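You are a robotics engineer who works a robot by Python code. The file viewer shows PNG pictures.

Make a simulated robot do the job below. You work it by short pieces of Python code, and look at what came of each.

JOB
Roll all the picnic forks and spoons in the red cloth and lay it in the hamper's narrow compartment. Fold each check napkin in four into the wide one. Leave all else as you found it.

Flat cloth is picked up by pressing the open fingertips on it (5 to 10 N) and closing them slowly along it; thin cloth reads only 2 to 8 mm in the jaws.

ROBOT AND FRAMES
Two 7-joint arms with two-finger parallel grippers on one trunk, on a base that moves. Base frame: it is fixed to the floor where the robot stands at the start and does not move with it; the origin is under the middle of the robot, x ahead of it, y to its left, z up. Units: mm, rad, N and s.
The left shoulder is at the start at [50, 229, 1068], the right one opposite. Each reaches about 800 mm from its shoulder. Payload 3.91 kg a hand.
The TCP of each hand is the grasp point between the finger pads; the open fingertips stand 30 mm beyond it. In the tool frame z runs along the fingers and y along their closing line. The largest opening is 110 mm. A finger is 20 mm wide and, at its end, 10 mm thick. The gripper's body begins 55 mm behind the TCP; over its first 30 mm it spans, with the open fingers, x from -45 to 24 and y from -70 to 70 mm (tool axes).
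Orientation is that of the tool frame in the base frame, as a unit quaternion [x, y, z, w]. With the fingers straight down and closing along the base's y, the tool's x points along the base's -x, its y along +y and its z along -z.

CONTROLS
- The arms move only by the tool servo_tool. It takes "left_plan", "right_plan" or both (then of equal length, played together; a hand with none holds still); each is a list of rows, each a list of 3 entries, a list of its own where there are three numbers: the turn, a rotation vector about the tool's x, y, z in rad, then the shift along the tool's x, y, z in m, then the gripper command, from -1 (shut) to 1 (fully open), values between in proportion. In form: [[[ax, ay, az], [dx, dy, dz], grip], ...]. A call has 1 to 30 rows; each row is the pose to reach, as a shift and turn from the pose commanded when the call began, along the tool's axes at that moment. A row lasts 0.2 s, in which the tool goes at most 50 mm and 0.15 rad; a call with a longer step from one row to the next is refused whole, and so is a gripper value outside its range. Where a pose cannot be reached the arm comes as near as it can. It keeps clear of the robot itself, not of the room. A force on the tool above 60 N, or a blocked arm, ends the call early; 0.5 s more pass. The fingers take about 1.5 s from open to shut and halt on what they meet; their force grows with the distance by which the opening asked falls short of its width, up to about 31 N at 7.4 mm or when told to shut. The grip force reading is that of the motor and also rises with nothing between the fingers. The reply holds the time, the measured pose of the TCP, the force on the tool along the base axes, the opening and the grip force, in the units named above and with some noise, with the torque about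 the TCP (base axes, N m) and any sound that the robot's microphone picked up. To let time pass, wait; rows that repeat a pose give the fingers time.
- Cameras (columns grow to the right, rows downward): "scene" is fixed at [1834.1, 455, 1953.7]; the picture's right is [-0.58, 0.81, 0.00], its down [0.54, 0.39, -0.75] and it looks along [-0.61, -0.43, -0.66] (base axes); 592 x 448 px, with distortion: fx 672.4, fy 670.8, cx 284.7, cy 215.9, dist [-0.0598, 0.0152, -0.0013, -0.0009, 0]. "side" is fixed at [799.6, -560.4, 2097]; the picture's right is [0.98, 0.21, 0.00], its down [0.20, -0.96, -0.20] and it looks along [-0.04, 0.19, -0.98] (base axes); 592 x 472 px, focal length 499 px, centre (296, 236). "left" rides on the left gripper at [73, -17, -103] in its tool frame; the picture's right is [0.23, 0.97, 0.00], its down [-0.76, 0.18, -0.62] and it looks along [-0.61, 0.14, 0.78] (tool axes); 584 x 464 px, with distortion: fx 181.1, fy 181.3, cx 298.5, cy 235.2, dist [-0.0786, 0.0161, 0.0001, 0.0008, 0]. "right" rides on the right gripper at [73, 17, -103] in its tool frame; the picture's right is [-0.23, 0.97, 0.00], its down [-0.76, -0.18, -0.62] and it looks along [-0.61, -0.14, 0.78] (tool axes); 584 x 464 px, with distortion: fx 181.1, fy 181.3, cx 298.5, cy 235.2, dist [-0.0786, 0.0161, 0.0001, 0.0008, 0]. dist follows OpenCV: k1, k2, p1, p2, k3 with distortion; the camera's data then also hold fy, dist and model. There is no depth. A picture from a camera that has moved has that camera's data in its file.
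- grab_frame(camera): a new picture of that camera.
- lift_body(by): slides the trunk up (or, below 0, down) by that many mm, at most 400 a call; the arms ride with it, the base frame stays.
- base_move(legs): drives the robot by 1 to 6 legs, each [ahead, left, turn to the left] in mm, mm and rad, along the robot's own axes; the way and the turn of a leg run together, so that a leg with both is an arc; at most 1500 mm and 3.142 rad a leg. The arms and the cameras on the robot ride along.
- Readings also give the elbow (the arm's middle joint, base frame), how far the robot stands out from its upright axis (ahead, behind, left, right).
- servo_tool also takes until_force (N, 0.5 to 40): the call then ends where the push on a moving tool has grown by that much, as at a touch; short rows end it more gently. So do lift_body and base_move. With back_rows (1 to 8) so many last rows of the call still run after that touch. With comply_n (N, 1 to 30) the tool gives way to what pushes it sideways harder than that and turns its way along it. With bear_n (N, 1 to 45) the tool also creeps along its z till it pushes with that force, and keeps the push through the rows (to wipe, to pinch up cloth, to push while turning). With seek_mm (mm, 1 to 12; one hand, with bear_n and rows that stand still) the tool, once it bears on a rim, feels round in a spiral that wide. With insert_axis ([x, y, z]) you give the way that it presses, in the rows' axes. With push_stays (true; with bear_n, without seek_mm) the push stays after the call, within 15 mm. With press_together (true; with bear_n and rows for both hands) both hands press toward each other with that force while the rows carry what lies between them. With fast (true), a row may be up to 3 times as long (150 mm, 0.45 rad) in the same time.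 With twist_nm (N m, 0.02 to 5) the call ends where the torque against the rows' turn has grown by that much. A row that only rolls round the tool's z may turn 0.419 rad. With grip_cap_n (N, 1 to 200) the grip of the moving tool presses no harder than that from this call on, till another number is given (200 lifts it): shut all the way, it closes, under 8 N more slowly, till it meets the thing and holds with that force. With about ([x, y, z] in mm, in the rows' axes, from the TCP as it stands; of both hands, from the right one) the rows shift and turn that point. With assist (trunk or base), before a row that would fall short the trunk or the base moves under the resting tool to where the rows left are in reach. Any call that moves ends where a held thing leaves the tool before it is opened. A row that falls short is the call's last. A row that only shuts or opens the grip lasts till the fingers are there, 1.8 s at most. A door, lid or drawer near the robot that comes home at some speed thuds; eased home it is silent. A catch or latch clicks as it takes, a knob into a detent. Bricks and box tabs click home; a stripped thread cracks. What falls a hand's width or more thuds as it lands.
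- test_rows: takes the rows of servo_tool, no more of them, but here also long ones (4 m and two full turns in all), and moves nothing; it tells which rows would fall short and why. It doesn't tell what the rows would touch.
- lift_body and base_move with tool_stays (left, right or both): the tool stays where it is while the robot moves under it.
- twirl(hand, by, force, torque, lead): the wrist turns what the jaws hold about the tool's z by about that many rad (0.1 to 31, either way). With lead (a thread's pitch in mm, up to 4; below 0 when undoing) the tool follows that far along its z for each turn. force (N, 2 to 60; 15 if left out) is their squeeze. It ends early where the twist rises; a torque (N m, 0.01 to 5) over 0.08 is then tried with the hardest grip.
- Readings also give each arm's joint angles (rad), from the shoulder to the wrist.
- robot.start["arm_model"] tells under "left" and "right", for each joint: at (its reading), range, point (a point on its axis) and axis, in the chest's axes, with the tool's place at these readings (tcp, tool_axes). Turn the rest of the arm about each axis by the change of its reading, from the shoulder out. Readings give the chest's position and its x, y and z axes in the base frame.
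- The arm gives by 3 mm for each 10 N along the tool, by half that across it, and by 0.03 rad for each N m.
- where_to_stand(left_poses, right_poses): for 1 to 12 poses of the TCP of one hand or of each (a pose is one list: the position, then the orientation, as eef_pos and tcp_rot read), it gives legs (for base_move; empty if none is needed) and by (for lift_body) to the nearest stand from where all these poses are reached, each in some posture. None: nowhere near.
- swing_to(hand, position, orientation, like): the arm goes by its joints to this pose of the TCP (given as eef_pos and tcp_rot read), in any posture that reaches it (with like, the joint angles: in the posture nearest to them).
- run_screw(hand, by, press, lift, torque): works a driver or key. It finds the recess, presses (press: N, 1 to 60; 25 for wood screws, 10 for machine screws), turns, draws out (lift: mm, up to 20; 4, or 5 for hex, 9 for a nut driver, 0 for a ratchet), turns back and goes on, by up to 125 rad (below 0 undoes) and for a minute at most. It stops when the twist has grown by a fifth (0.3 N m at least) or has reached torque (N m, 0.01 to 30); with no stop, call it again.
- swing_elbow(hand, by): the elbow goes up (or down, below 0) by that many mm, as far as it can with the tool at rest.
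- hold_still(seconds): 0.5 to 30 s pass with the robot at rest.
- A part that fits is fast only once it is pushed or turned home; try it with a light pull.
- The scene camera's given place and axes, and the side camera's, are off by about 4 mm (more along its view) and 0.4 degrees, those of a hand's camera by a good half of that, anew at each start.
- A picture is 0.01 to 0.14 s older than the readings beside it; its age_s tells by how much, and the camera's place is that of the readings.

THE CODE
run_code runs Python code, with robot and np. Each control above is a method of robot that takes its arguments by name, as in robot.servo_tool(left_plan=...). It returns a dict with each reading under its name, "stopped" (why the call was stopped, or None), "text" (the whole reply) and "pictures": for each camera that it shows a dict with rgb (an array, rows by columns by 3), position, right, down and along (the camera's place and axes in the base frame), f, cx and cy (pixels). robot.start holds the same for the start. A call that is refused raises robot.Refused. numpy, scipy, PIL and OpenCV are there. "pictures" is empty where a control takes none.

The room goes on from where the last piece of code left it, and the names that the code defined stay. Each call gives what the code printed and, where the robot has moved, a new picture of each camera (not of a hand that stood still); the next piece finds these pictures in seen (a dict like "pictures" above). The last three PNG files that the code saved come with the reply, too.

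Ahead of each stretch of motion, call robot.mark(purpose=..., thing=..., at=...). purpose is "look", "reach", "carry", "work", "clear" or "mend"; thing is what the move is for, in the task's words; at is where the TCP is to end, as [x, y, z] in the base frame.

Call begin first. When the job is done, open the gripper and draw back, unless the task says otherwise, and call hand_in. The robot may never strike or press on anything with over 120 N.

Request:
begin()

```text
The code runs in /workdir/runs/start0.
time: 0.0
left_eef_pos: [509.6, 138.1, 1041.4]
left_tcp_rot: [-0.004, 1.0, 0.002, -0.001]
left_force: [0.0, 0.0, 0.0]
left_torque: [0.0, 0.0, 0.0]
left_opening: 110.0
left_grip_force: 0.0
left_joint angles: [1.908, 0.49, -1.562, 1.377, -1.309, 1.792, -2.218]
left_elbow: [316.9, 357.0, 1161.1]
right_eef_pos: [437.8, -206.7, 990.5]
right_tcp_rot: [0.002, 1.0, 0.0, 0.001]
right_force: [0.0, 0.0, 0.0]
right_torque: [0.0, 0.0, 0.0]
right_opening: 110.0
right_grip_force: 0.1
right_joint angles: [1.89, 0.84, -1.616, 1.829, -1.318, 1.7, -2.136]
right_elbow: [260.9, -446.0, 1135.9]
trunk travel left (down, up): [-288.0, 215.0]
robot x, y, heading: [0.2, 0.0, 0.003]
stands out: [560.0, 300.0, 420.0, 510.0]
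chest position: [-0.0, -0.2, 1067.7]
chest axes: [[1.0, 0.0, 0.0], [0.0, 1.0, 0.0], [0.0, 0.0, 1.0]]
at 0 s; pictures: scene, right, left, side
```

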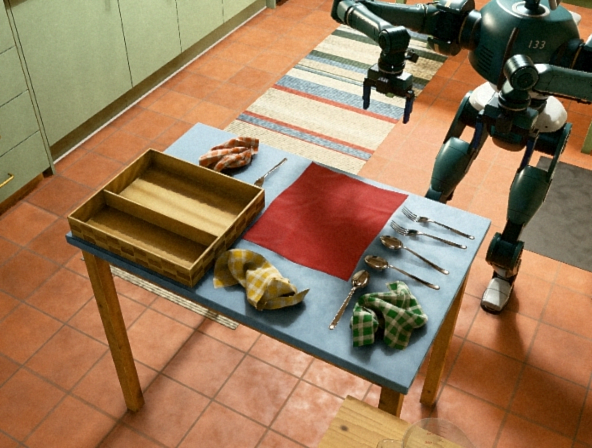

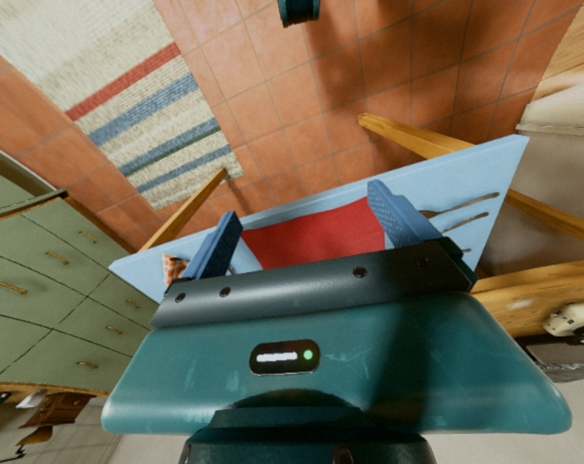

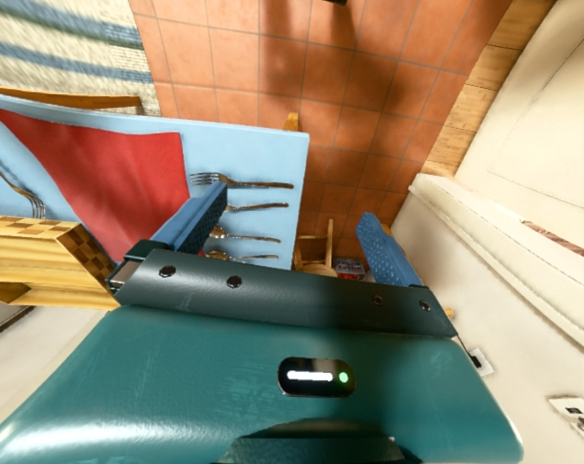

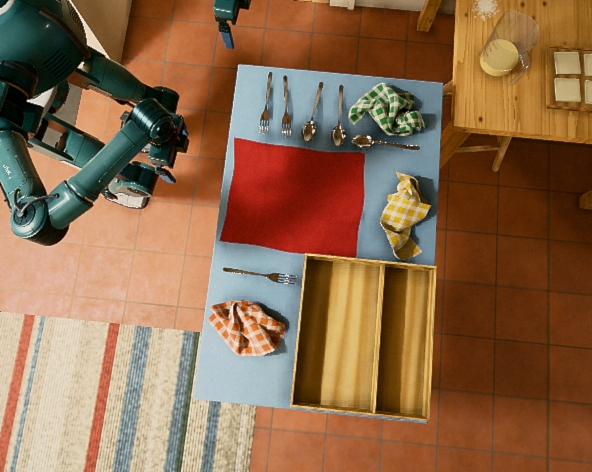

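```python
import numpy as np, cv2
from PIL import Image
print(robot.start.keys())
P=robot.start['pictures']
for k,v in P.items():
    print(k,{a:(b if a!='rgb' else b.shape) for a,b in v.items()})
print(robot.start['arm_model'])
def up(img,box,s,name):
    x0,y0,x1,y1=box
    im=Image.fromarray(img[y0:y1,x0:x1]).resize(((x1-x0)*s,(y1-y0)*s),Image.LANCZOS); im.save(name)
up(P['side']['rgb'],(180,50,460,440),3,'a.png')
up(P['scene']['rgb'],(50,110,510,410),3,'b.png')
```

```text
dict_keys(['stopped', 'text', 'time', 'left_eef_pos', 'left_tcp_rot', 'left_force', 'left_torque', 'left_opening', 'left_grip_force', 'left_joint angles', 'left_elbow', 'right_eef_pos', 'right_tcp_rot', 'right_force', 'right_torque', 'right_opening', 'right_grip_force', 'right_joint angles', 'right_elbow', 'trunk travel left (down, up)', 'robot x, y, heading', 'stands out', 'chest position', 'chest axes', 'pictures', 'arm_model'])
scene {'position': array([1834.1,  455. , 1953.7]), 'right': array([-0.5817,  0.8134,  0.    ]), 'down': array([ 0.5403,  0.3864, -0.7475]), 'along': array([-0.608 , -0.4349, -0.6642]), 'f': 672.4, 'cx': 284.7, 'cy': 215.9, 'fy': 670.8, 'dist': array([-0.0598,  0.0152, -0.0013, -0.0009,  0.    ]), 'model': 'radial', 'age_s': 0.085, 'rgb': (448, 592, 3)}
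right {'position': array([ 365. , -189.8, 1093. ]), 'right': array([2.306e-01, 9.731e-01, 1.000e-04]), 'down': array([ 0.7585, -0.1798,  0.6264]), 'along': array([ 0.6096, -0.1443, -0.7795]), 'f': 181.1, 'cx': 298.5, 'cy': 235.2, 'fy': 181.3, 'dist': array([-0.0786,  0.0161,  0.0001,  0.0008,  0.    ]), 'model': 'radial', 'age_s': 0.043, 'rgb': (464, 584, 3)}
left {'position': array([ 436.1,  120.5, 1143.9]), 'right': array([-0.2333,  0.9724,  0.0036]), 'down': array([0.7602, 0.18  , 0.6243]), 'along': array([ 0.6064,  0.1484, -0.7812]), 'f': 181.1, 'cx': 298.5, 'cy': 235.2, 'fy': 181.3, 'dist': array([-0.0786,  0.0161,  0.0001,  0.0008,  0.    ]), 'model': 'radial', 'age_s': 0.039, 'rgb': (464, 584, 3)}
side {'position': array([ 799.6, -560.4, 2097. ]), 'right': array([0.9784, 0.2066, 0.    ]), 'down': array([ 0.2026, -0.9592, -0.1974]), 'along': array([-0.0408,  0.1931, -0.9803]), 'f': 498.9, 'cx': 296.0, 'cy': 236.0, 'age_s': 0.061, 'rgb': (472, 592, 3)}
{'left': {'at': [1.9073, 0.48956, -1.56242, 1.37637, -1.309, 1.79315, -2.21884], 'range': [[-1.15192, 2.96706], [-0.40143, 2.56563], [-2.56563, 2.56563], [0.03491, 2.51327], [-2.86234, 2.86234], [-2.00713, 2.00713], [-3.00197, 3.00197]], 'point': [[50.0, 164.6, 0.0], [50.0, 229.0, 0.0], [127.5, 272.7, 27.1], [317.1, 357.1, 93.6], [388.7, 295.4, 119.5], [509.8, 137.3, 163.6], [509.8, 137.5, 108.6]], 'axis': [[0.0, -1.0, 0.0], [-0.3302, 0.0, 0.9439], [-0.833, -0.4703, -0.2914], [0.3339, -0.0074, -0.9426], [-0.5938, 0.775, -0.2165], [0.7936, 0.6085, 0.0017], [0.0012, -0.0043, 1.0]], 'slides': [False, False, False, False, False, False, False], 'tcp': [509.6, 138.1, -26.4], 'tool_axes': [[-1.0, -0.0062, 0.0012], [-0.0062, 1.0, 0.0043], [-0.0012, 0.0043, -1.0]]}, 'right': {'at': [1.88967, 0.83898, -1.6167, 1.82841, -1.31737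, 1.69995, -2.13681], 'range': [[-1.15192, 2.96706], [-0.40143, 2.56563], [-2.56563, 2.56563], [0.03491, 2.51327], [-2.86234, 2.86234], [-2.00713, 2.00713], [-3.00197, 3.00197]], 'point': [[50.0, -164.6, 0.0], [50.0, -229.0, 0.0], [109.0, -298.2, 19.5], [261.1, -446.3, 68.7], [328.4, -377.1, 86.2], [437.4, -206.7, 112.7], [437.6, -206.8, 57.7]], 'axis': [[0.0, -1.0, 0.0], [0.3135, 0.0, -0.9496], [0.6345, -0.7439, 0.2095], [-0.2808, 0.0307, 0.9593], [0.5346, 0.8351, 0.1298], [-0.842, 0.5394, -0.0023], [0.0024, -0.0004, -1.0]], 'slides': [False, False, False, False, False, False, False], 'tcp': [437.9, -206.8, -77.3], 'tool_axes': [[-1.0, 0.0038, -0.0024], [0.0038, 1.0, -0.0004], [0.0024, -0.0004, -1.0]]}}
at 0 s; pictures: a.png, b.png
```

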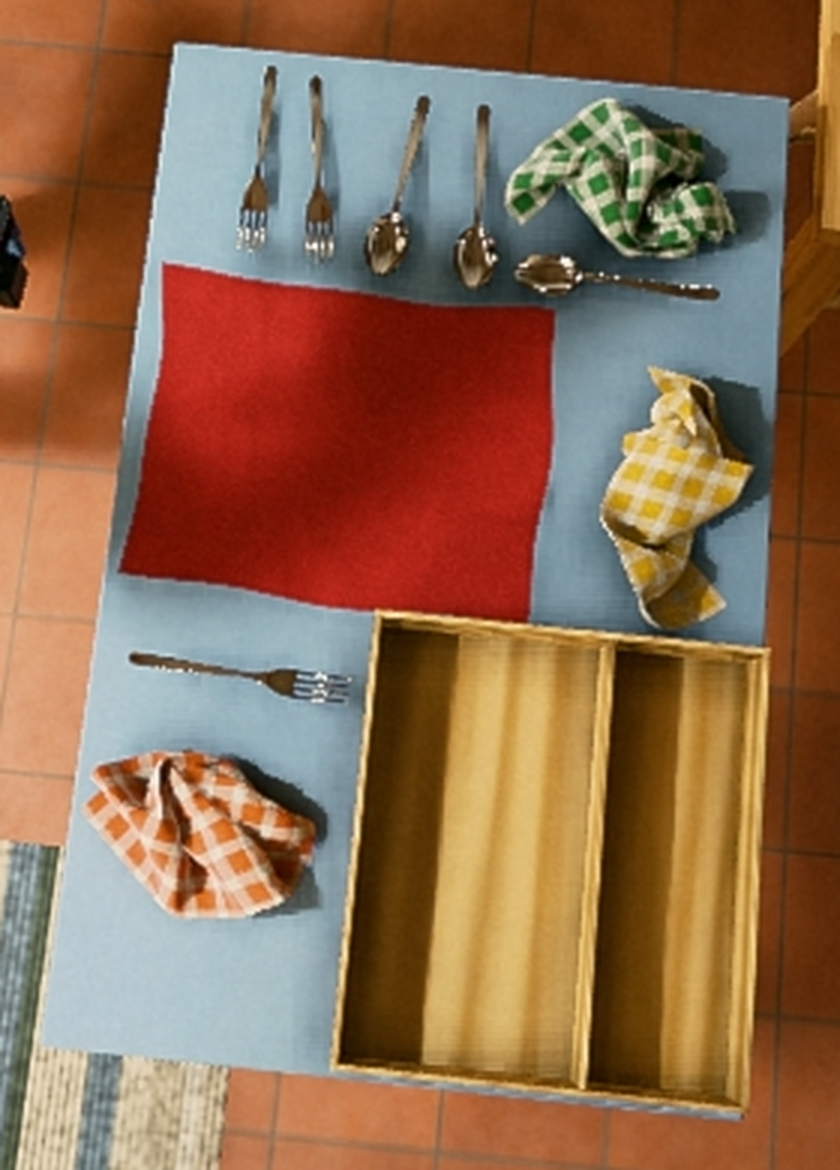

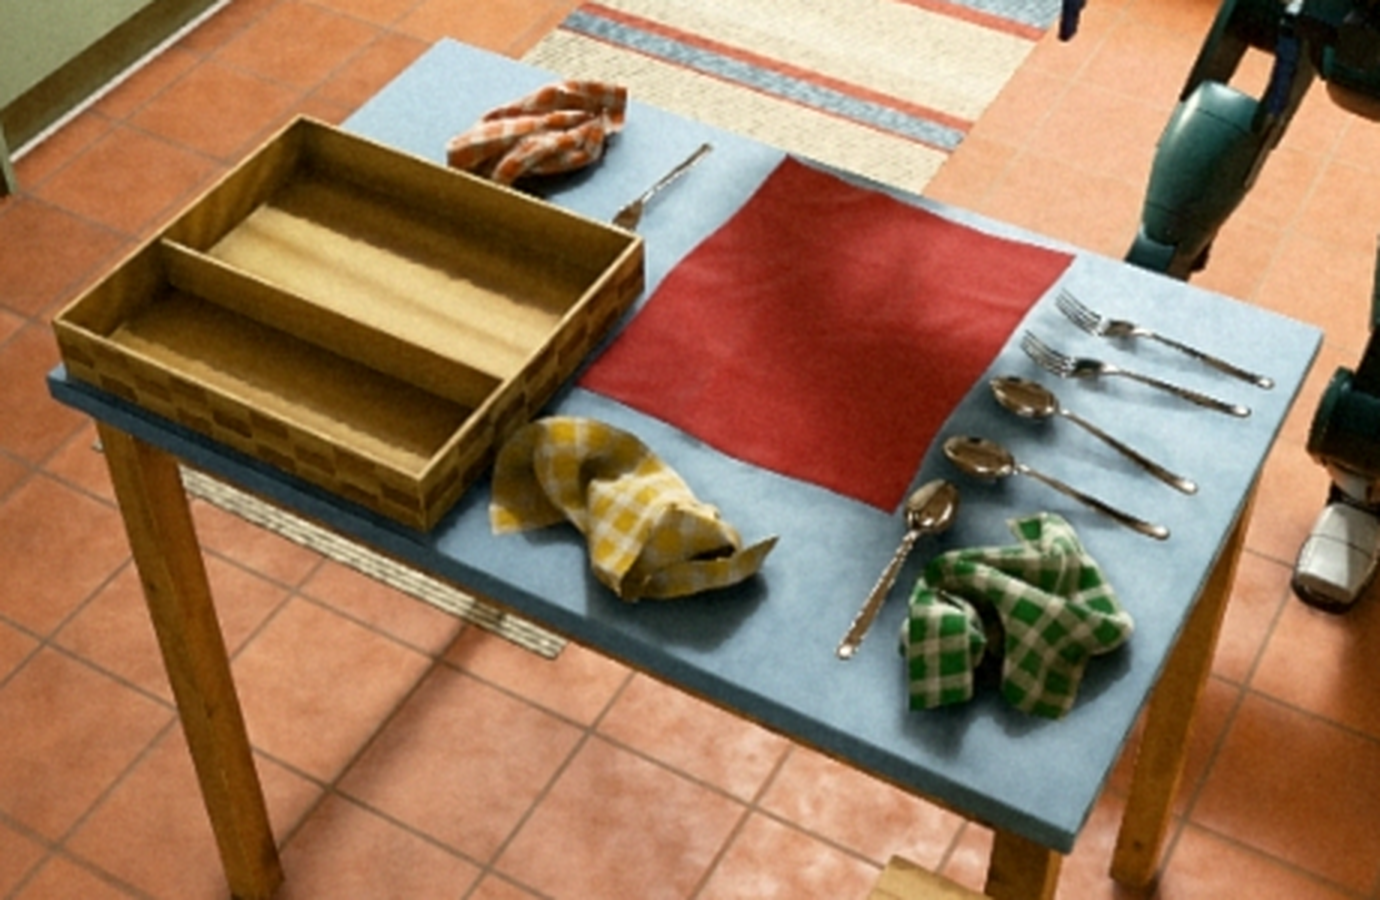

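```python
from scipy.spatial.transform import Rotation as Rot
def camK(c):
    K=np.array([[c['f'],0,c['cx']],[0,c.get('fy',c['f']),c['cy']],[0,0,1.]])
    d=np.array(c.get('dist',np.zeros(5)),float)
    R=np.array([c['right'],c['down'],c['along']],float)
    return K,d,R,np.array(c['position'],float)
def ray(c,uv):
    K,d,R,p=camK(c)
    n=cv2.undistortPointsIter(np.array([[uv]],float),K,d,None,None,(cv2.TERM_CRITERIA_COUNT|cv2.TERM_CRITERIA_EPS,100,1e-9))[0,0]
    v=R.T@np.array([n[0],n[1],1.]); return p,v/np.linalg.norm(v)
def onz(c,uv,z):
    p,v=ray(c,uv); return p+v*(z-p[2])/v[2]
def proj(c,X):
    K,d,R,p=camK(c); X=np.atleast_2d(np.array(X,float)); q=(X-p)@R.T
    x=q[:,0]/q[:,2];y=q[:,1]/q[:,2];r2=x*x+y*y
    k=1+d[0]*r2+d[1]*r2**2+d[4]*r2**3
    xd=x*k+2*d[2]*x*y+d[3]*(r2+2*x*x); yd=y*k+d[2]*(r2+2*y*y)+2*d[3]*x*y
    uv=np.stack([K[0,0]*xd+K[0,2],K[1,1]*yd+K[1,2]],1)
    uv[q[:,2]<=0]=-1e4
    return uv
def tri(*obs):
    A=np.zeros((3,3));b=np.zeros(3);rs=[]
    for c,uv in obs:
        p,v=ray(c,uv);M=np.eye(3)-np.outer(v,v);A+=M;b+=M@p;rs.append((p,M))
    X=np.linalg.solve(A,b); return X,[round(float(np.linalg.norm(M@(X-p))),1) for p,M in rs]
sa=lambda u,v:(180+(u+.5)/3-.5,50+(v+.5)/3-.5)
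sb=lambda u,v:(50+(u+.5)/3-.5,110+(v+.5)/3-.5)
pairs={'table near-left':((175,43),(1323,329)),'table far-left':((789,99),(1075,838)),'table near-right':((42,1046),(446,38)),
'table far-right':((742,1118),(47,374)),
'cloth NL':((163,263),(1075,255)),'cloth FL':((555,310),(895,514)),'cloth NR':((119,572),(787,155)),
'hamper NL':((376,611),(643,237)),'hamper FL':((770,649),(421,482)),'hamper FR':((749,1108),(53,320)),'hamper NR':((332,1068),(301,116)),
'div L':((609,645),(503,381)),'div R':((582,1087),(163,241)),
'fork1 end':((271,67),(1273,384)),'fork2 end':((316,76),(1250,412)),'sp1 end':((424,96),(1196,490)),'sp2 end':((484,105),(1168,535)),'sp3 end':((719,293),(842,657)),'fork3 end':((130,658),(711,145))}
np.set_printoptions(precision=1,suppress=True)
for k,(a,b) in pairs.items():
    print(k,*tri((P['side'],sa(*a)),(P['scene'],sb(*b))))
```

```text
table near-left [484.2 143.9 806.8] [2.8, 2.8]
table far-left [1060.9  209.7  802.5] [2.6, 2.6]
table near-right [ 583.8 -761.4  805. ] [2.0, 2.0]
table far-right [1159.2 -698.4  807.3] [3.3, 3.3]
cloth NL [524.9 -74.7 810.8] [2.8, 2.8]
cloth FL [882.7 -42.9 806.9] [1.8, 1.8]
cloth NR [ 554.1 -362.5  813. ] [3.0, 3.0]
hamper NL [ 781.7 -358.9  866.4] [3.2, 3.2]
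hamper FL [1107.9 -321.8  864.2] [2.7, 2.7]
hamper FR [1147.5 -684.2  866.6] [4.0, 4.0]
hamper NR [ 821.8 -722.1  863.6] [3.1, 3.1]
div L [ 979.5 -346.7  856.4] [5.3, 5.3]
div R [1018.1 -696.3  857.9] [3.4, 3.4]
fork1 end [578.3 137.3 810.2] [2.0, 2.0]
fork2 end [621.9 136.1 811.8] [2.1, 2.1]
sp1 end [725.1 137.7 809.5] [2.8, 2.8]
sp2 end [781.5 140.6 809.5] [2.4, 2.4]
sp3 end [1026.2    1.8  810. ] [2.9, 2.9]
fork3 end [ 579.9 -432.9  809.3] [1.9, 1.9]
at 0 s; pictures: none, as the robot has not moved
```

```python
TH=np.arctan2(209.7-143.9+(-698.4+761.4),1060.9-484.2+1159.2-583.8); 
TH2=np.arctan2((583.8-484.2)+(1159.2-1060.9),(143.9+761.4)+(209.7+698.4)); print(np.degrees(TH),np.degrees(TH2))
TH=(TH+TH2)/2
O=np.array([484.2,143.9,0]); RT=Rot.from_euler('z',TH).as_matrix()
ZT=805.
def T2B(p):
    p=np.array(p,float); return p@RT.T+O
def B2T(p):
    return (np.array(p,float)-O)@RT
from PIL import ImageDraw
def ortho(c,u0,u1,v0,v1,z=ZT,s=1.5,grid=50):
    # picture up = +u (away from robot), picture left = +v
    W=int((v1-v0)*s);H=int((u1-u0)*s)
    vv=v1-(np.arange(W)+.5)/s; uu=u1-(np.arange(H)+.5)/s
    V,U=np.meshgrid(vv,uu)
    X=T2B(np.stack([U.ravel(),V.ravel(),np.full(U.size,z)],1))
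    uv=proj(c,X).astype(np.float32).reshape(H,W,2)
    im=cv2.remap(c['rgb'],uv[...,0],uv[...,1],cv2.INTER_CUBIC)
    im=Image.fromarray(im)
    if grid:
        d=ImageDraw.Draw(im,'RGBA')
        for u in range(int(np.ceil(u0/grid))*grid,int(u1)+1,grid):
            y=(u1-u)*s; d.line([(0,y),(W,y)],fill=(255,255,255,70)); d.text((2,y-11),str(u),fill=(255,255,0,255))
        for v in range(int(np.ceil(v0/grid))*grid,int(v1)+1,grid):
            x=(v1-v)*s; d.line([(x,0),(x,H)],fill=(255,255,255,70)); d.text((x+2,2),str(v),fill=(255,255,0,255))
    return im
def avg(cam,n=6):
    fr=[robot.grab_frame(camera=cam)['pictures'][cam] for i in range(n)]
    c=dict(fr[-1]); c['rgb']=np.mean([f['rgb'].astype(float) for f in fr],0).round().astype(np.uint8); return c
S0=avg('side');C0=avg('scene')
ortho(S0,-30,610,-940,30,z=808).save('a.png'); ortho(C0,-30,610,-940,30,z=808).save('b.png')
for k,(a,b) in pairs.items():
    print(k,B2T(tri((P['side'],sa(*a)),(P['scene'],sb(*b)))[0]))
print(B2T([0,0,0]))
```

```text
6.378943088824533 6.228156674952799
table near-left [ -0.   -0.  806.8]
table far-left [580.5   2.1 802.5]
table near-right [  -0.4 -910.8  805. ]
table far-right [ 578.4 -911.3  807.3]
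cloth NL [  16.4 -221.7  810.8]
cloth FL [ 375.6 -229.4  806.9]
cloth NR [  13.9 -511.1  813. ]
hamper NL [ 240.5 -532.4  866.4]
hamper FL [ 568.8 -531.4  864.2]
hamper FR [ 568.4 -895.9  866.6]
hamper NR [ 240.5 -897.9  863.6]
div L [ 438.4 -542.   856.4]
div R [ 438.4 -893.7  857.9]
fork1 end [ 92.8 -16.9 810.2]
fork2 end [136.  -22.9 811.8]
sp1 end [238.8 -32.6 809.5]
sp2 end [295.2 -35.9 809.5]
sp3 end [ 523.2 -200.7  810. ]
fork3 end [  31.8 -583.9  809.3]
[-497.1  -89.9    0. ]
at 0 s; pictures: a.png, b.png
```

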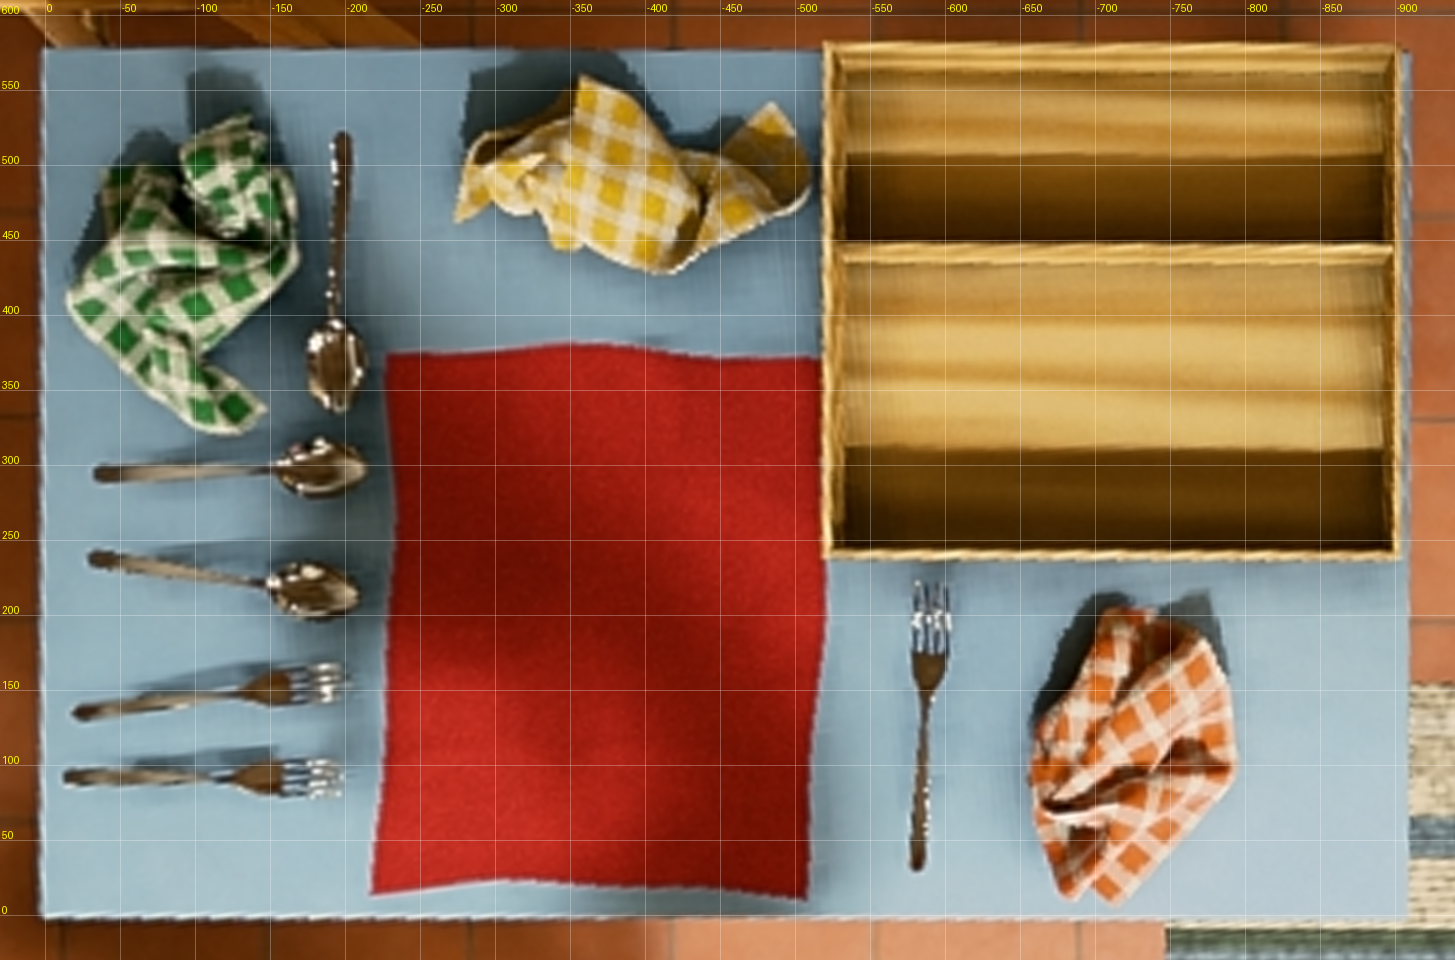

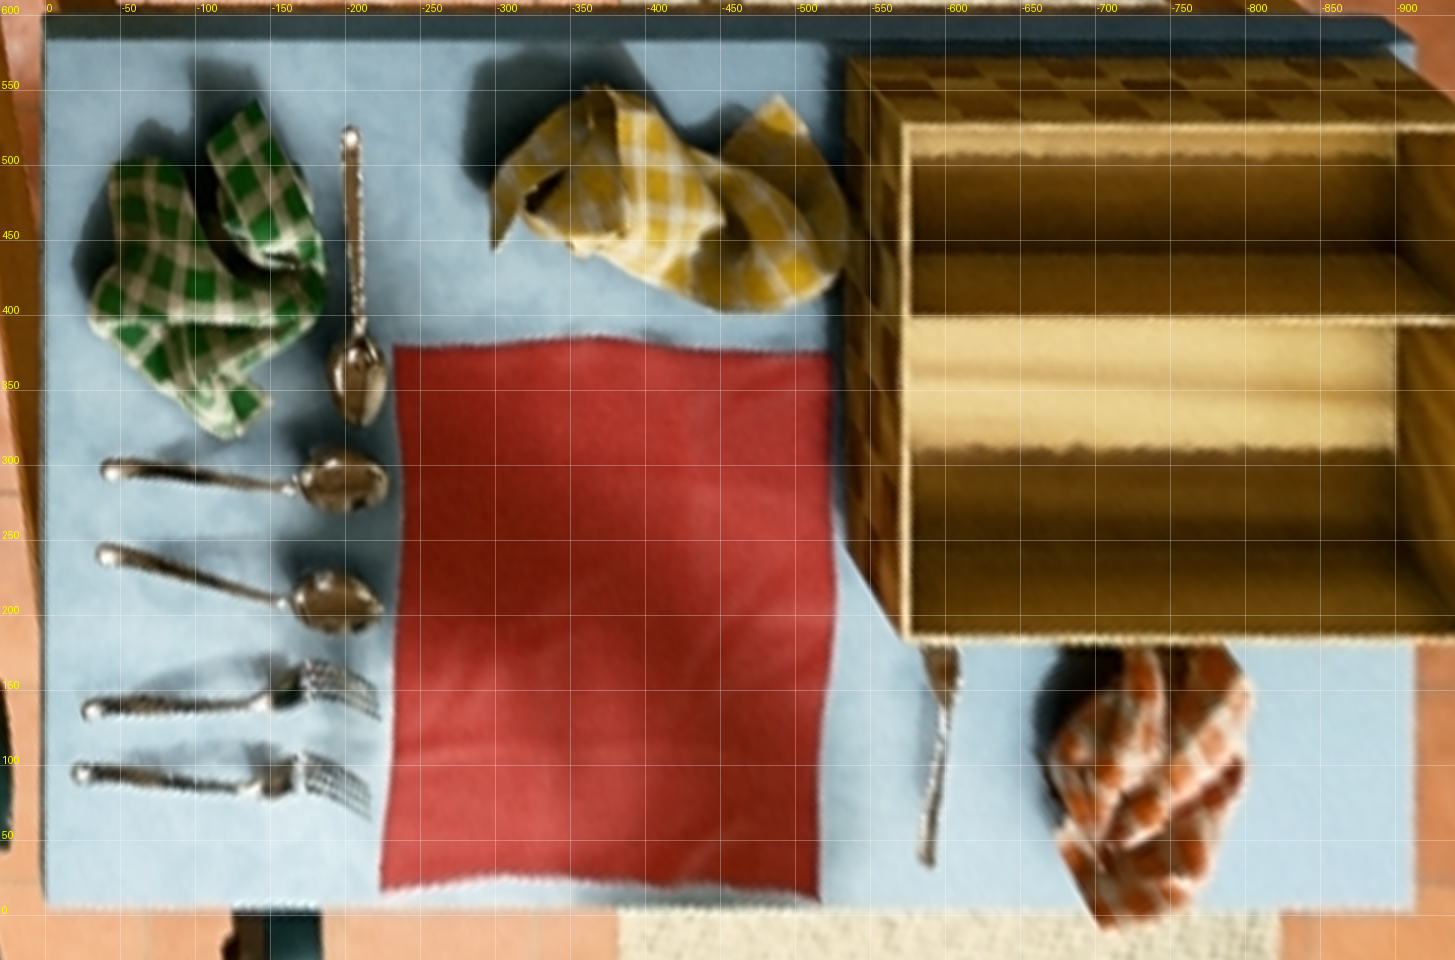

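```python
up(S0['rgb'],(0,0,592,472),2,'a.png'); up(C0['rgb'],(300,0,592,448),3,'b.png')
L0=avg('left',4);R0=avg('right',4)
Image.fromarray(np.vstack([cv2.resize(L0['rgb'][:330],None,fx=2,fy=2,interpolation=cv2.INTER_CUBIC),cv2.resize(R0['rgb'][:330],None,fx=2,fy=2,interpolation=cv2.INTER_CUBIC)])).save('c.png')
```

```text
at 0 s; pictures: a.png, b.png, c.png
```

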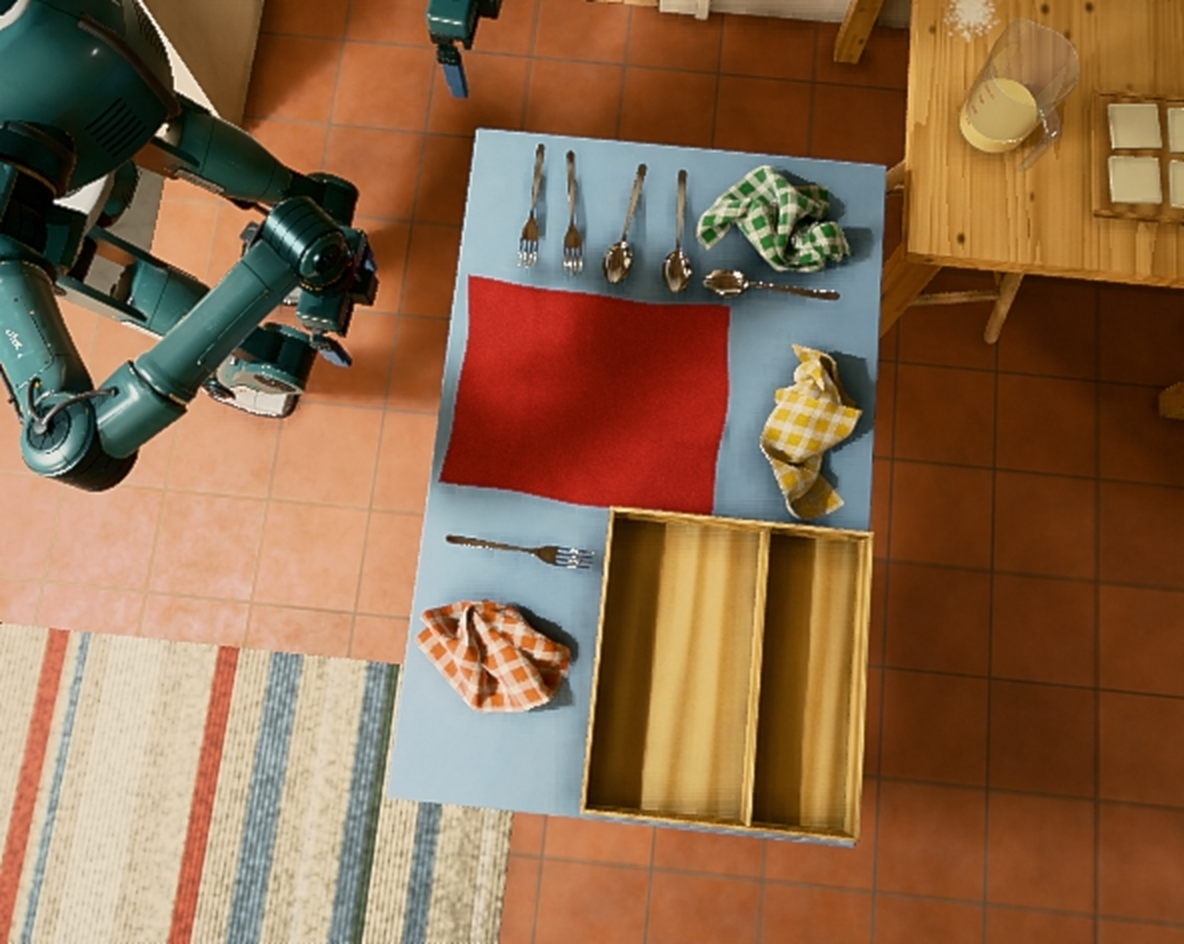

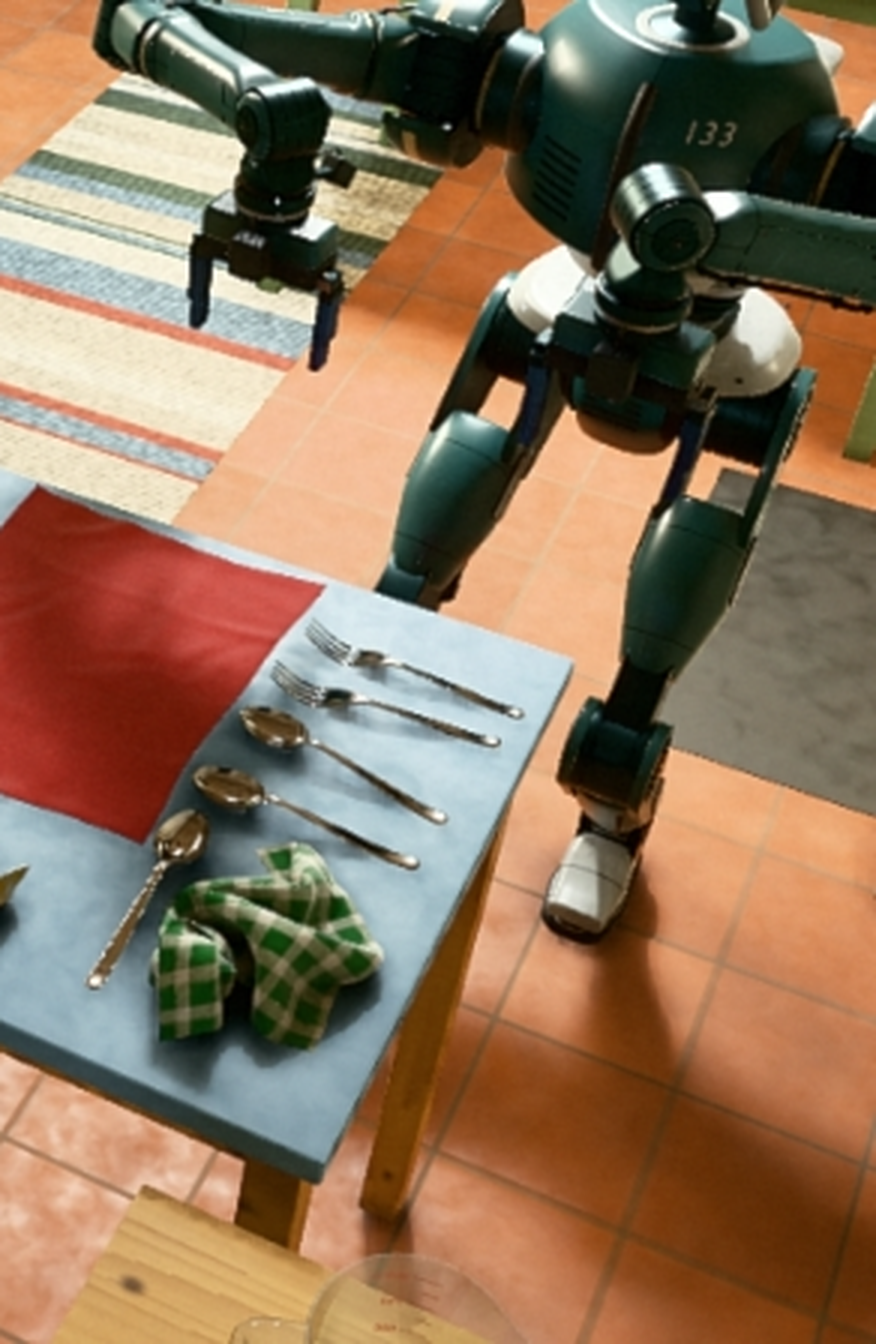

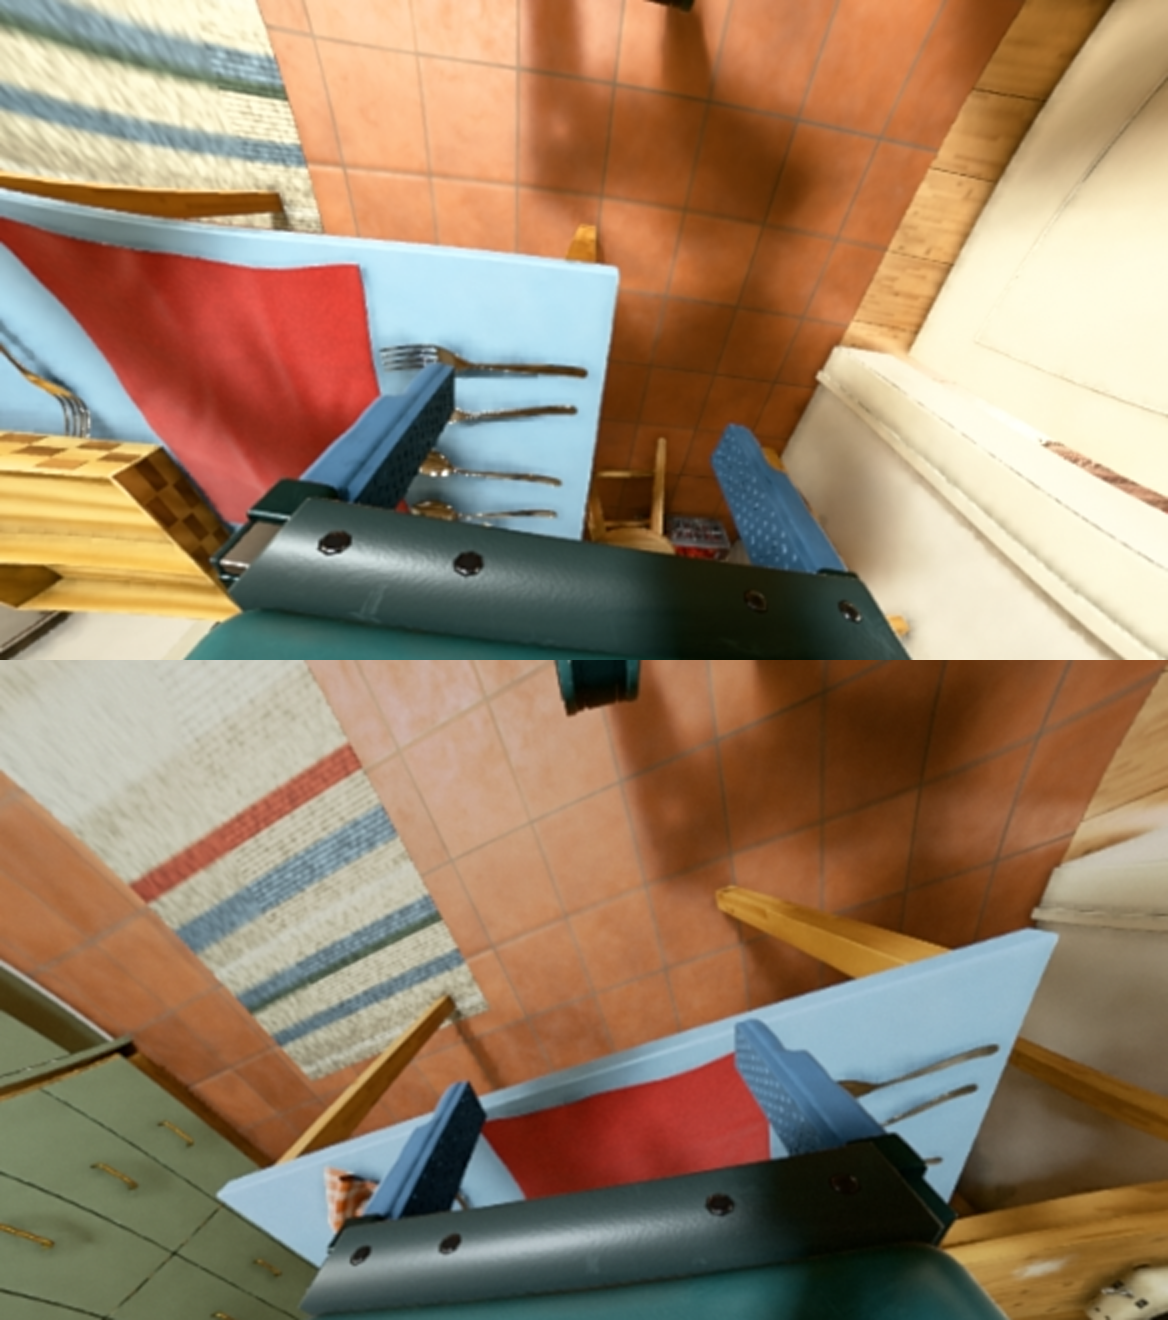

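```python
print('chest front',onz(S0,(86,48),1080),onz(S0,(86,48),1000))
print('R toe',onz(S0,(148,200),20),'L toe',onz(C0,(490,311),0))
print('L knee',tri((S0,(92,60)),(C0,(300+700/3,505/3))),'R knee',tri((S0,(62,138)),(C0,(300+470/3,425/3))))
print('pelvis white R',tri((S0,(48,100)),(C0,(300+540/3,285/3))))
AM=robot.start['arm_model']
def fk(h,q,full=False):
    m=AM[h];T=np.eye(4);pts=[];axs=[]
    for i in range(7):
        a=np.array(m['axis'][i]);a=a/np.linalg.norm(a);p=np.array(m['point'][i])
        pts.append(T[:3,:3]@p+T[:3,3]);axs.append(T[:3,:3]@a)
        R=Rot.from_rotvec(a*(q[i]-m['at'][i])).as_matrix();A=np.eye(4);A[:3,:3]=R;A[:3,3]=p-R@p;T=T@A
    p=T[:3,:3]@np.array(m['tcp'])+T[:3,3];R=T[:3,:3]@Rot.from_matrix(np.array(m['tool_axes']).T).as_matrix()
    return (p,R,np.array(pts),np.array(axs)) if full else (p,R)
def ik(h,p,R,q0,it=120,marg=0.03):
    rg=np.array(AM[h]['range']);q=np.array(q0,float);lo=rg[:,0]+marg;hi=rg[:,1]-marg
    for k in range(it):
        pc,Rc,pts,axs=fk(h,q,True)
        e=np.r_[(p-pc)/300,Rot.from_matrix(R@Rc.T).as_rotvec()]
        if np.linalg.norm(e)<1e-3:break
        J=np.vstack([np.cross(axs,pc-pts).T/300,axs.T]);w=np.ones(7)
        for _ in range(3):
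            Jw=J*w;dq=w*(Jw.T@np.linalg.solve(Jw@Jw.T+1e-3*np.eye(6),e))
            bad=((q<=lo+1e-6)&(dq<0))|((q>=hi-1e-6)&(dq>0))
            if not bad.any():break
            w[bad]=0
        dq*=min(1,0.3/max(1e-9,np.abs(dq).max()));q=np.clip(q+dq,lo,hi)
    pc,Rc,pts,axs=fk(h,q,True)
    return q,np.linalg.norm(p-pc),np.linalg.norm(Rot.from_matrix(R@Rc.T).as_rotvec()),pts[3]
def ori(yaw=0,pitch=0,side=0):
    # degrees, table/robot-aligned frame. yaw about z from the default down pose; pitch>0: fingers point away (+u); side>0: fingers point to +v
    R0=np.diag([-1.,1,-1])
    return (Rot.from_euler('x',side,degrees=True)*Rot.from_euler('y',-pitch,degrees=True)*Rot.from_euler('z',yaw,degrees=True)).as_matrix()@R0
print(ori(0,30)[:,2],ori(0,0,30)[:,2],ori(90)[:,0])
np.set_printoptions(precision=2,suppress=True)
for h,sg in(('left',1),('right',-1)):
  for yaw in(-90,90):
    q=np.array(AM[h]['at'])
    for y in np.linspace(0,yaw,7): q,*_=ik(h,np.array([480,sg*65,-220.]),ori(y),q)
    for pt in(-45,-30,0,30,60,80):
        r=ik(h,np.array([480,sg*65,-220.]),ori(yaw,pt),q);print(h,yaw,pt,r[0],round(r[1],1),round(r[2],3),r[3])
```

```text
chest front [ 205.8  -35.5 1080. ] [ 159.     5.8 1000. ]
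R toe [  56.4 -128.2   20. ] L toe [ 35.8 127.4   0. ]
L knee (array([  9.4, 127.4, 674.4]), [11.7, 11.7]) R knee (array([ -11. , -138.1,  657.4]), [16.4, 16.4])
pelvis white R (array([ 26.9, -94.1, 865.1]), [1.9, 1.9])
[ 0.5  0.  -0.9] [ 0.   0.5 -0.9] [-0. -1.  0.]
left -90 -45 [ 1.18  0.3  -1.13  1.52 -1.24  1.98 -2.97] 125.2 0.391 [ 331.72  304.74 -106.82]
left -90 -30 [ 1.21  0.31 -1.15  1.65 -1.45  1.98 -2.97] 116.5 0.367 [334.81 304.76 -98.27]
left -90 0 [ 2.08  0.41 -2.28  1.86 -1.56  0.99 -2.97] 57.6 0.482 [309.75 337.28 131.61]
left -90 30 [ 2.07  0.25 -2.32  1.94 -1.93  0.89 -2.88] 0.0 0.0 [323.61 290.42 133.7 ]
left -90 60 [ 2.    0.1  -2.46  2.11 -2.63  1.29 -2.23] 0.2 0.0 [338.5  246.18 113.95]
left -90 80 [ 1.86 -0.03 -2.54  2.06 -2.83  1.68 -2.08] 6.4 0.027 [351.58 207.53  71.43]
left 90 -45 [ 1.54 -0.01 -1.98  0.61 -0.81  1.98 -0.96] 0.0 0.0 [359.58 208.96 -16.51]
left 90 -30 [ 1.54  0.19 -1.71  1.01 -1.14  1.79 -0.74] 0.1 0.0 [357.84 268.71 -13.17]
left 90 0 [ 1.63  0.39 -1.74  1.56 -1.52  1.42 -0.41] 0.1 0.0 [343.67 329.48  13.13]
left 90 30 [ 1.7   0.46 -1.9   1.94 -2.11  1.27  0.06] 0.2 0.0 [334.99 348.76  30.9 ]
left 90 60 [ 1.62  0.41 -2.07  2.11 -2.82  1.5   0.45] 0.0 0.0 [341.8  335.56   3.54]
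left 90 80 [ 1.86 -0.03 -2.54  2.06 -2.83  1.68  1.06] 6.4 0.027 [351.57 207.6   71.48]
right -90 -45 [ 1.54 -0.   -1.98  0.61 -0.81  1.98 -0.96] 0.0 0.0 [ 359.57 -209.21  -16.64]
right -90 -30 [ 1.56  0.19 -1.75  1.01 -1.1   1.77 -0.74] 0.1 0.0 [ 358.07 -268.03   -8.3 ]
right -90 0 [ 1.66  0.39 -1.78  1.56 -1.49  1.39 -0.41] 0.1 0.0 [ 343.65 -328.15   20.95]
right -90 30 [ 1.74  0.44 -1.94  1.94 -2.09  1.23  0.08] 0.2 0.001 [ 335.02 -345.37   41.5 ]
right -90 60 [ 1.65  0.39 -2.1   2.11 -2.8   1.48  0.49] 0.0 0.0 [ 343.33 -330.37   13.63]
right -90 80 [ 1.86 -0.03 -2.54  2.06 -2.83  1.68  1.06] 6.4 0.027 [ 351.57 -207.62   71.42]
right 90 -45 [ 1.18  0.3  -1.13  1.52 -1.24  1.98 -2.97] 125.2 0.391 [ 331.68 -304.75 -106.87]
right 90 -30 [ 1.21  0.31 -1.15  1.65 -1.45  1.98 -2.97] 116.5 0.368 [ 334.77 -304.77  -98.32]
right 90 0 [ 2.31  0.54 -2.47  1.89 -1.5   1.01 -2.97] 168.6 0.702 [ 262.46 -377.18  171.48]
right 90 30 [ 2.14  0.18 -2.4   1.94 -1.89  0.8  -2.84] 0.0 0.0 [ 317.44 -271.77  152.15]
right 90 60 [ 2.04  0.04 -2.51  2.11 -2.61  1.25 -2.16] 0.0 0.0 [ 333.69 -228.72  126.58]
right 90 80 [ 1.86 -0.03 -2.54  2.06 -2.83  1.68 -2.08] 6.4 0.027 [ 351.55 -207.62   71.51]
at 0 s; pictures: none, as the robot has not moved
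```

```python
def pose(r,h): return np.array(r[h+'_eef_pos'],float),Rot.from_quat(r[h+'_tcp_rot']).as_matrix()
def finger_edges(p,R,op):
    E=[]
    for s in(-1,1):
        c=[np.array([x,s*(op/2+y),z]) for z in(30,-40) for x,y in((-10,0),(10,0),(10,10),(-10,10))]
        for i in range(4): E+= [(c[i],c[(i+1)%4]),(c[i],c[i+4])]
    return [(p+R@a,p+R@b) for a,b in E]
def crop(c,X,half=30,s=8,edges=(),pts=()):
    u,v=proj(c,X)[0];x0=int(round(u))-half;y0=int(round(v))-half
    M=np.array([[s,0,-(x0-.5)*s-.5],[0,s,-(y0-.5)*s-.5]],float)
    im=Image.fromarray(cv2.warpAffine(c['rgb'],M,(2*half*s,2*half*s),flags=cv2.INTER_CUBIC));d=ImageDraw.Draw(im)
    f=lambda q:tuple((proj(c,q)[0]-[x0-.5,y0-.5])*s-.5)
    for a,b in edges:d.line([f(a),f(b)],fill=(255,255,0))
    for q in pts:
        x,y=f(q);d.ellipse([x-3,y-3,x+3,y+3],outline=(255,0,255))
    d.text((2,2),f'x0={x0} y0={y0} s={s}',fill=(255,255,255))
    return im
def tile(ims,n,name):
    w=max(i.width for i in ims);h=max(i.height for i in ims);m=(len(ims)+n-1)//n
    T=Image.new('RGB',(w*n,h*m))
    for k,i in enumerate(ims):T.paste(i,((k%n)*w,(k//n)*h))
    T.save(name)
ims=[]
for c in(S0,C0):
    for h in('left','right'):
        p,R=pose(robot.start,h);ims.append(crop(c,p,45,7,finger_edges(p,R,110)))
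tile(ims,2,'a.png')
```

```text
at 0 s; pictures: a.png
```

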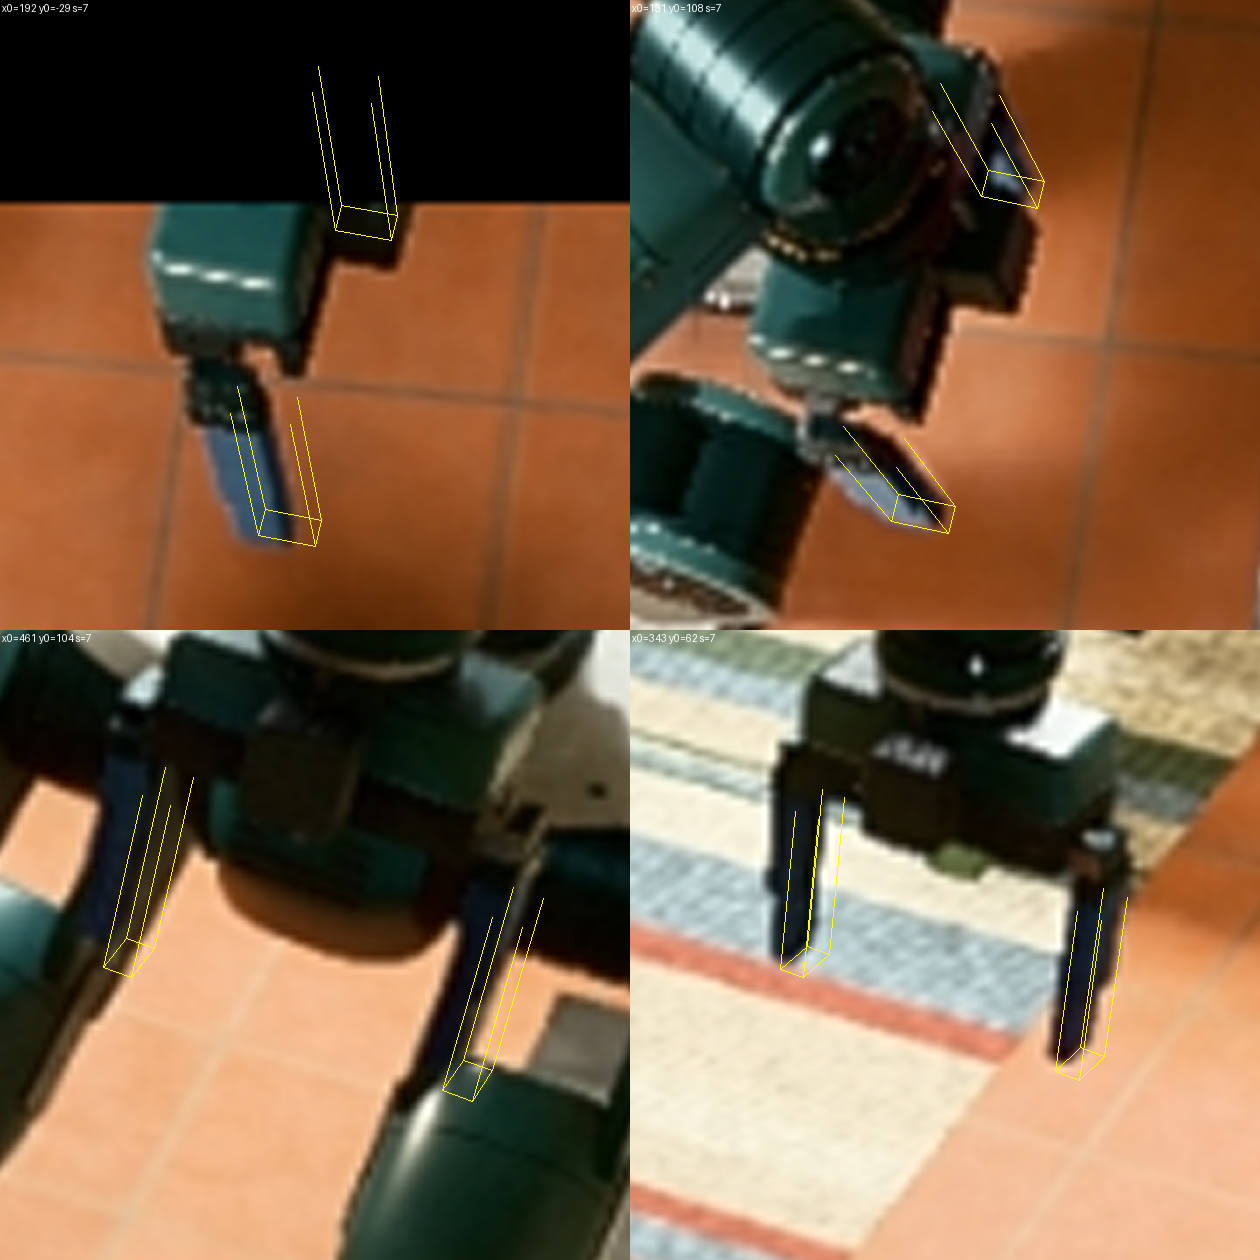

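```python
ST=robot.start
def leg_to(u,v,head=None):
    x,y,a=ST['robot x, y, heading'];head=TH if head is None else head
    g=T2B([u,v,0])[:2]-[x,y];c,s=np.cos(a),np.sin(a);d=np.array([c*g[0]+s*g[1],-s*g[0]+c*g[1]]);w=head-a
    V=np.eye(2) if abs(w)<1e-4 else np.array([[np.sin(w),-(1-np.cos(w))],[1-np.cos(w),np.sin(w)]])/w
    l=np.linalg.solve(V,d);return [float(l[0]),float(l[1]),float(w)]
def show(r,hs=('left','right')):
    print('t',r['time'],'stopped:',r['stopped'])
    for h in hs:
        p,R=pose(r,h);Rt=RT.T@R
        print(' ',h,'T',B2T(p).round(1),'z',Rt[:,2].round(2),'y',Rt[:,1].round(2),'F',(np.array(r[h+'_force'])@RT).round(1),'op',r[h+'_opening'],'gf',r[h+'_grip_force'],'q',np.round(r[h+'_joint angles'],2))
leg=leg_to(-215,-370);print(leg)
pl=pose(ST,'left')[0]
robot.mark(purpose='reach',thing='picnic forks and spoons',at=T2B([-215+pl[0],-370+pl[1],pl[2]]).tolist())
ST=robot.base_move(legs=[leg]);print(ST['text']);show(ST);print(B2T(ST['robot x, y, heading'][:2]+[0]))
```

```text
[296.59279762132553, -264.76109723098, 0.1070177000026569]
time: 2.8
left_eef_pos: [808.4, -59.0, 1041.0]
left_tcp_rot: [-0.056, 0.998, 0.002, -0.001]
left_force: [0.3, -0.1, -0.2]
left_torque: [0.02, 0.03, 0.01]
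left_opening: 110.0
left_grip_force: 0.1
left_joint angles: [1.908, 0.489, -1.562, 1.375, -1.309, 1.794, -2.218]
left_elbow: [594.1, 139.0, 1161.0]
right_eef_pos: [773.1, -409.6, 989.9]
right_tcp_rot: [-0.051, 0.999, 0.0, 0.001]
right_force: [0.4, 0.2, 0.1]
right_torque: [-0.03, 0.04, 0.0]
right_opening: 110.0
right_grip_force: 0.1
right_joint angles: [1.89, 0.84, -1.616, 1.827, -1.318, 1.7, -2.138]
right_elbow: [621.9, -665.9, 1136.1]
trunk travel left (down, up): [-288.0, 215.0]
robot x, y, heading: [314.4, -254.6, 0.108]
stands out: [560.0, 300.0, 420.0, 510.0]
chest position: [316.0, -249.7, 1067.6]
chest axes: [[0.9945, 0.1046, -0.0008], [-0.1046, 0.9945, 0.0002], [0.0008, -0.0001, 1.0]]
t 2.8 stopped: None
  left T [ 300.  -237.3 1041. ] z [-0.  0. -1.] y [-0.  1.  0.] F [ 0.3 -0.1 -0.2] op 110.0 gf 0.1 q [ 1.91  0.49 -1.56  1.38 -1.31  1.79 -2.22]
  right T [ 226.4 -581.9  989.9] z [ 0. -0. -1.] y [ 0.01  1.   -0.  ] F [0.4 0.2 0.1] op 110.0 gf 0.1 q [ 1.89  0.84 -1.62  1.83 -1.32  1.7  -2.14]
[-212.53 -377.45    0.  ]
at 3 s; pictures: scene, right, left, side
```

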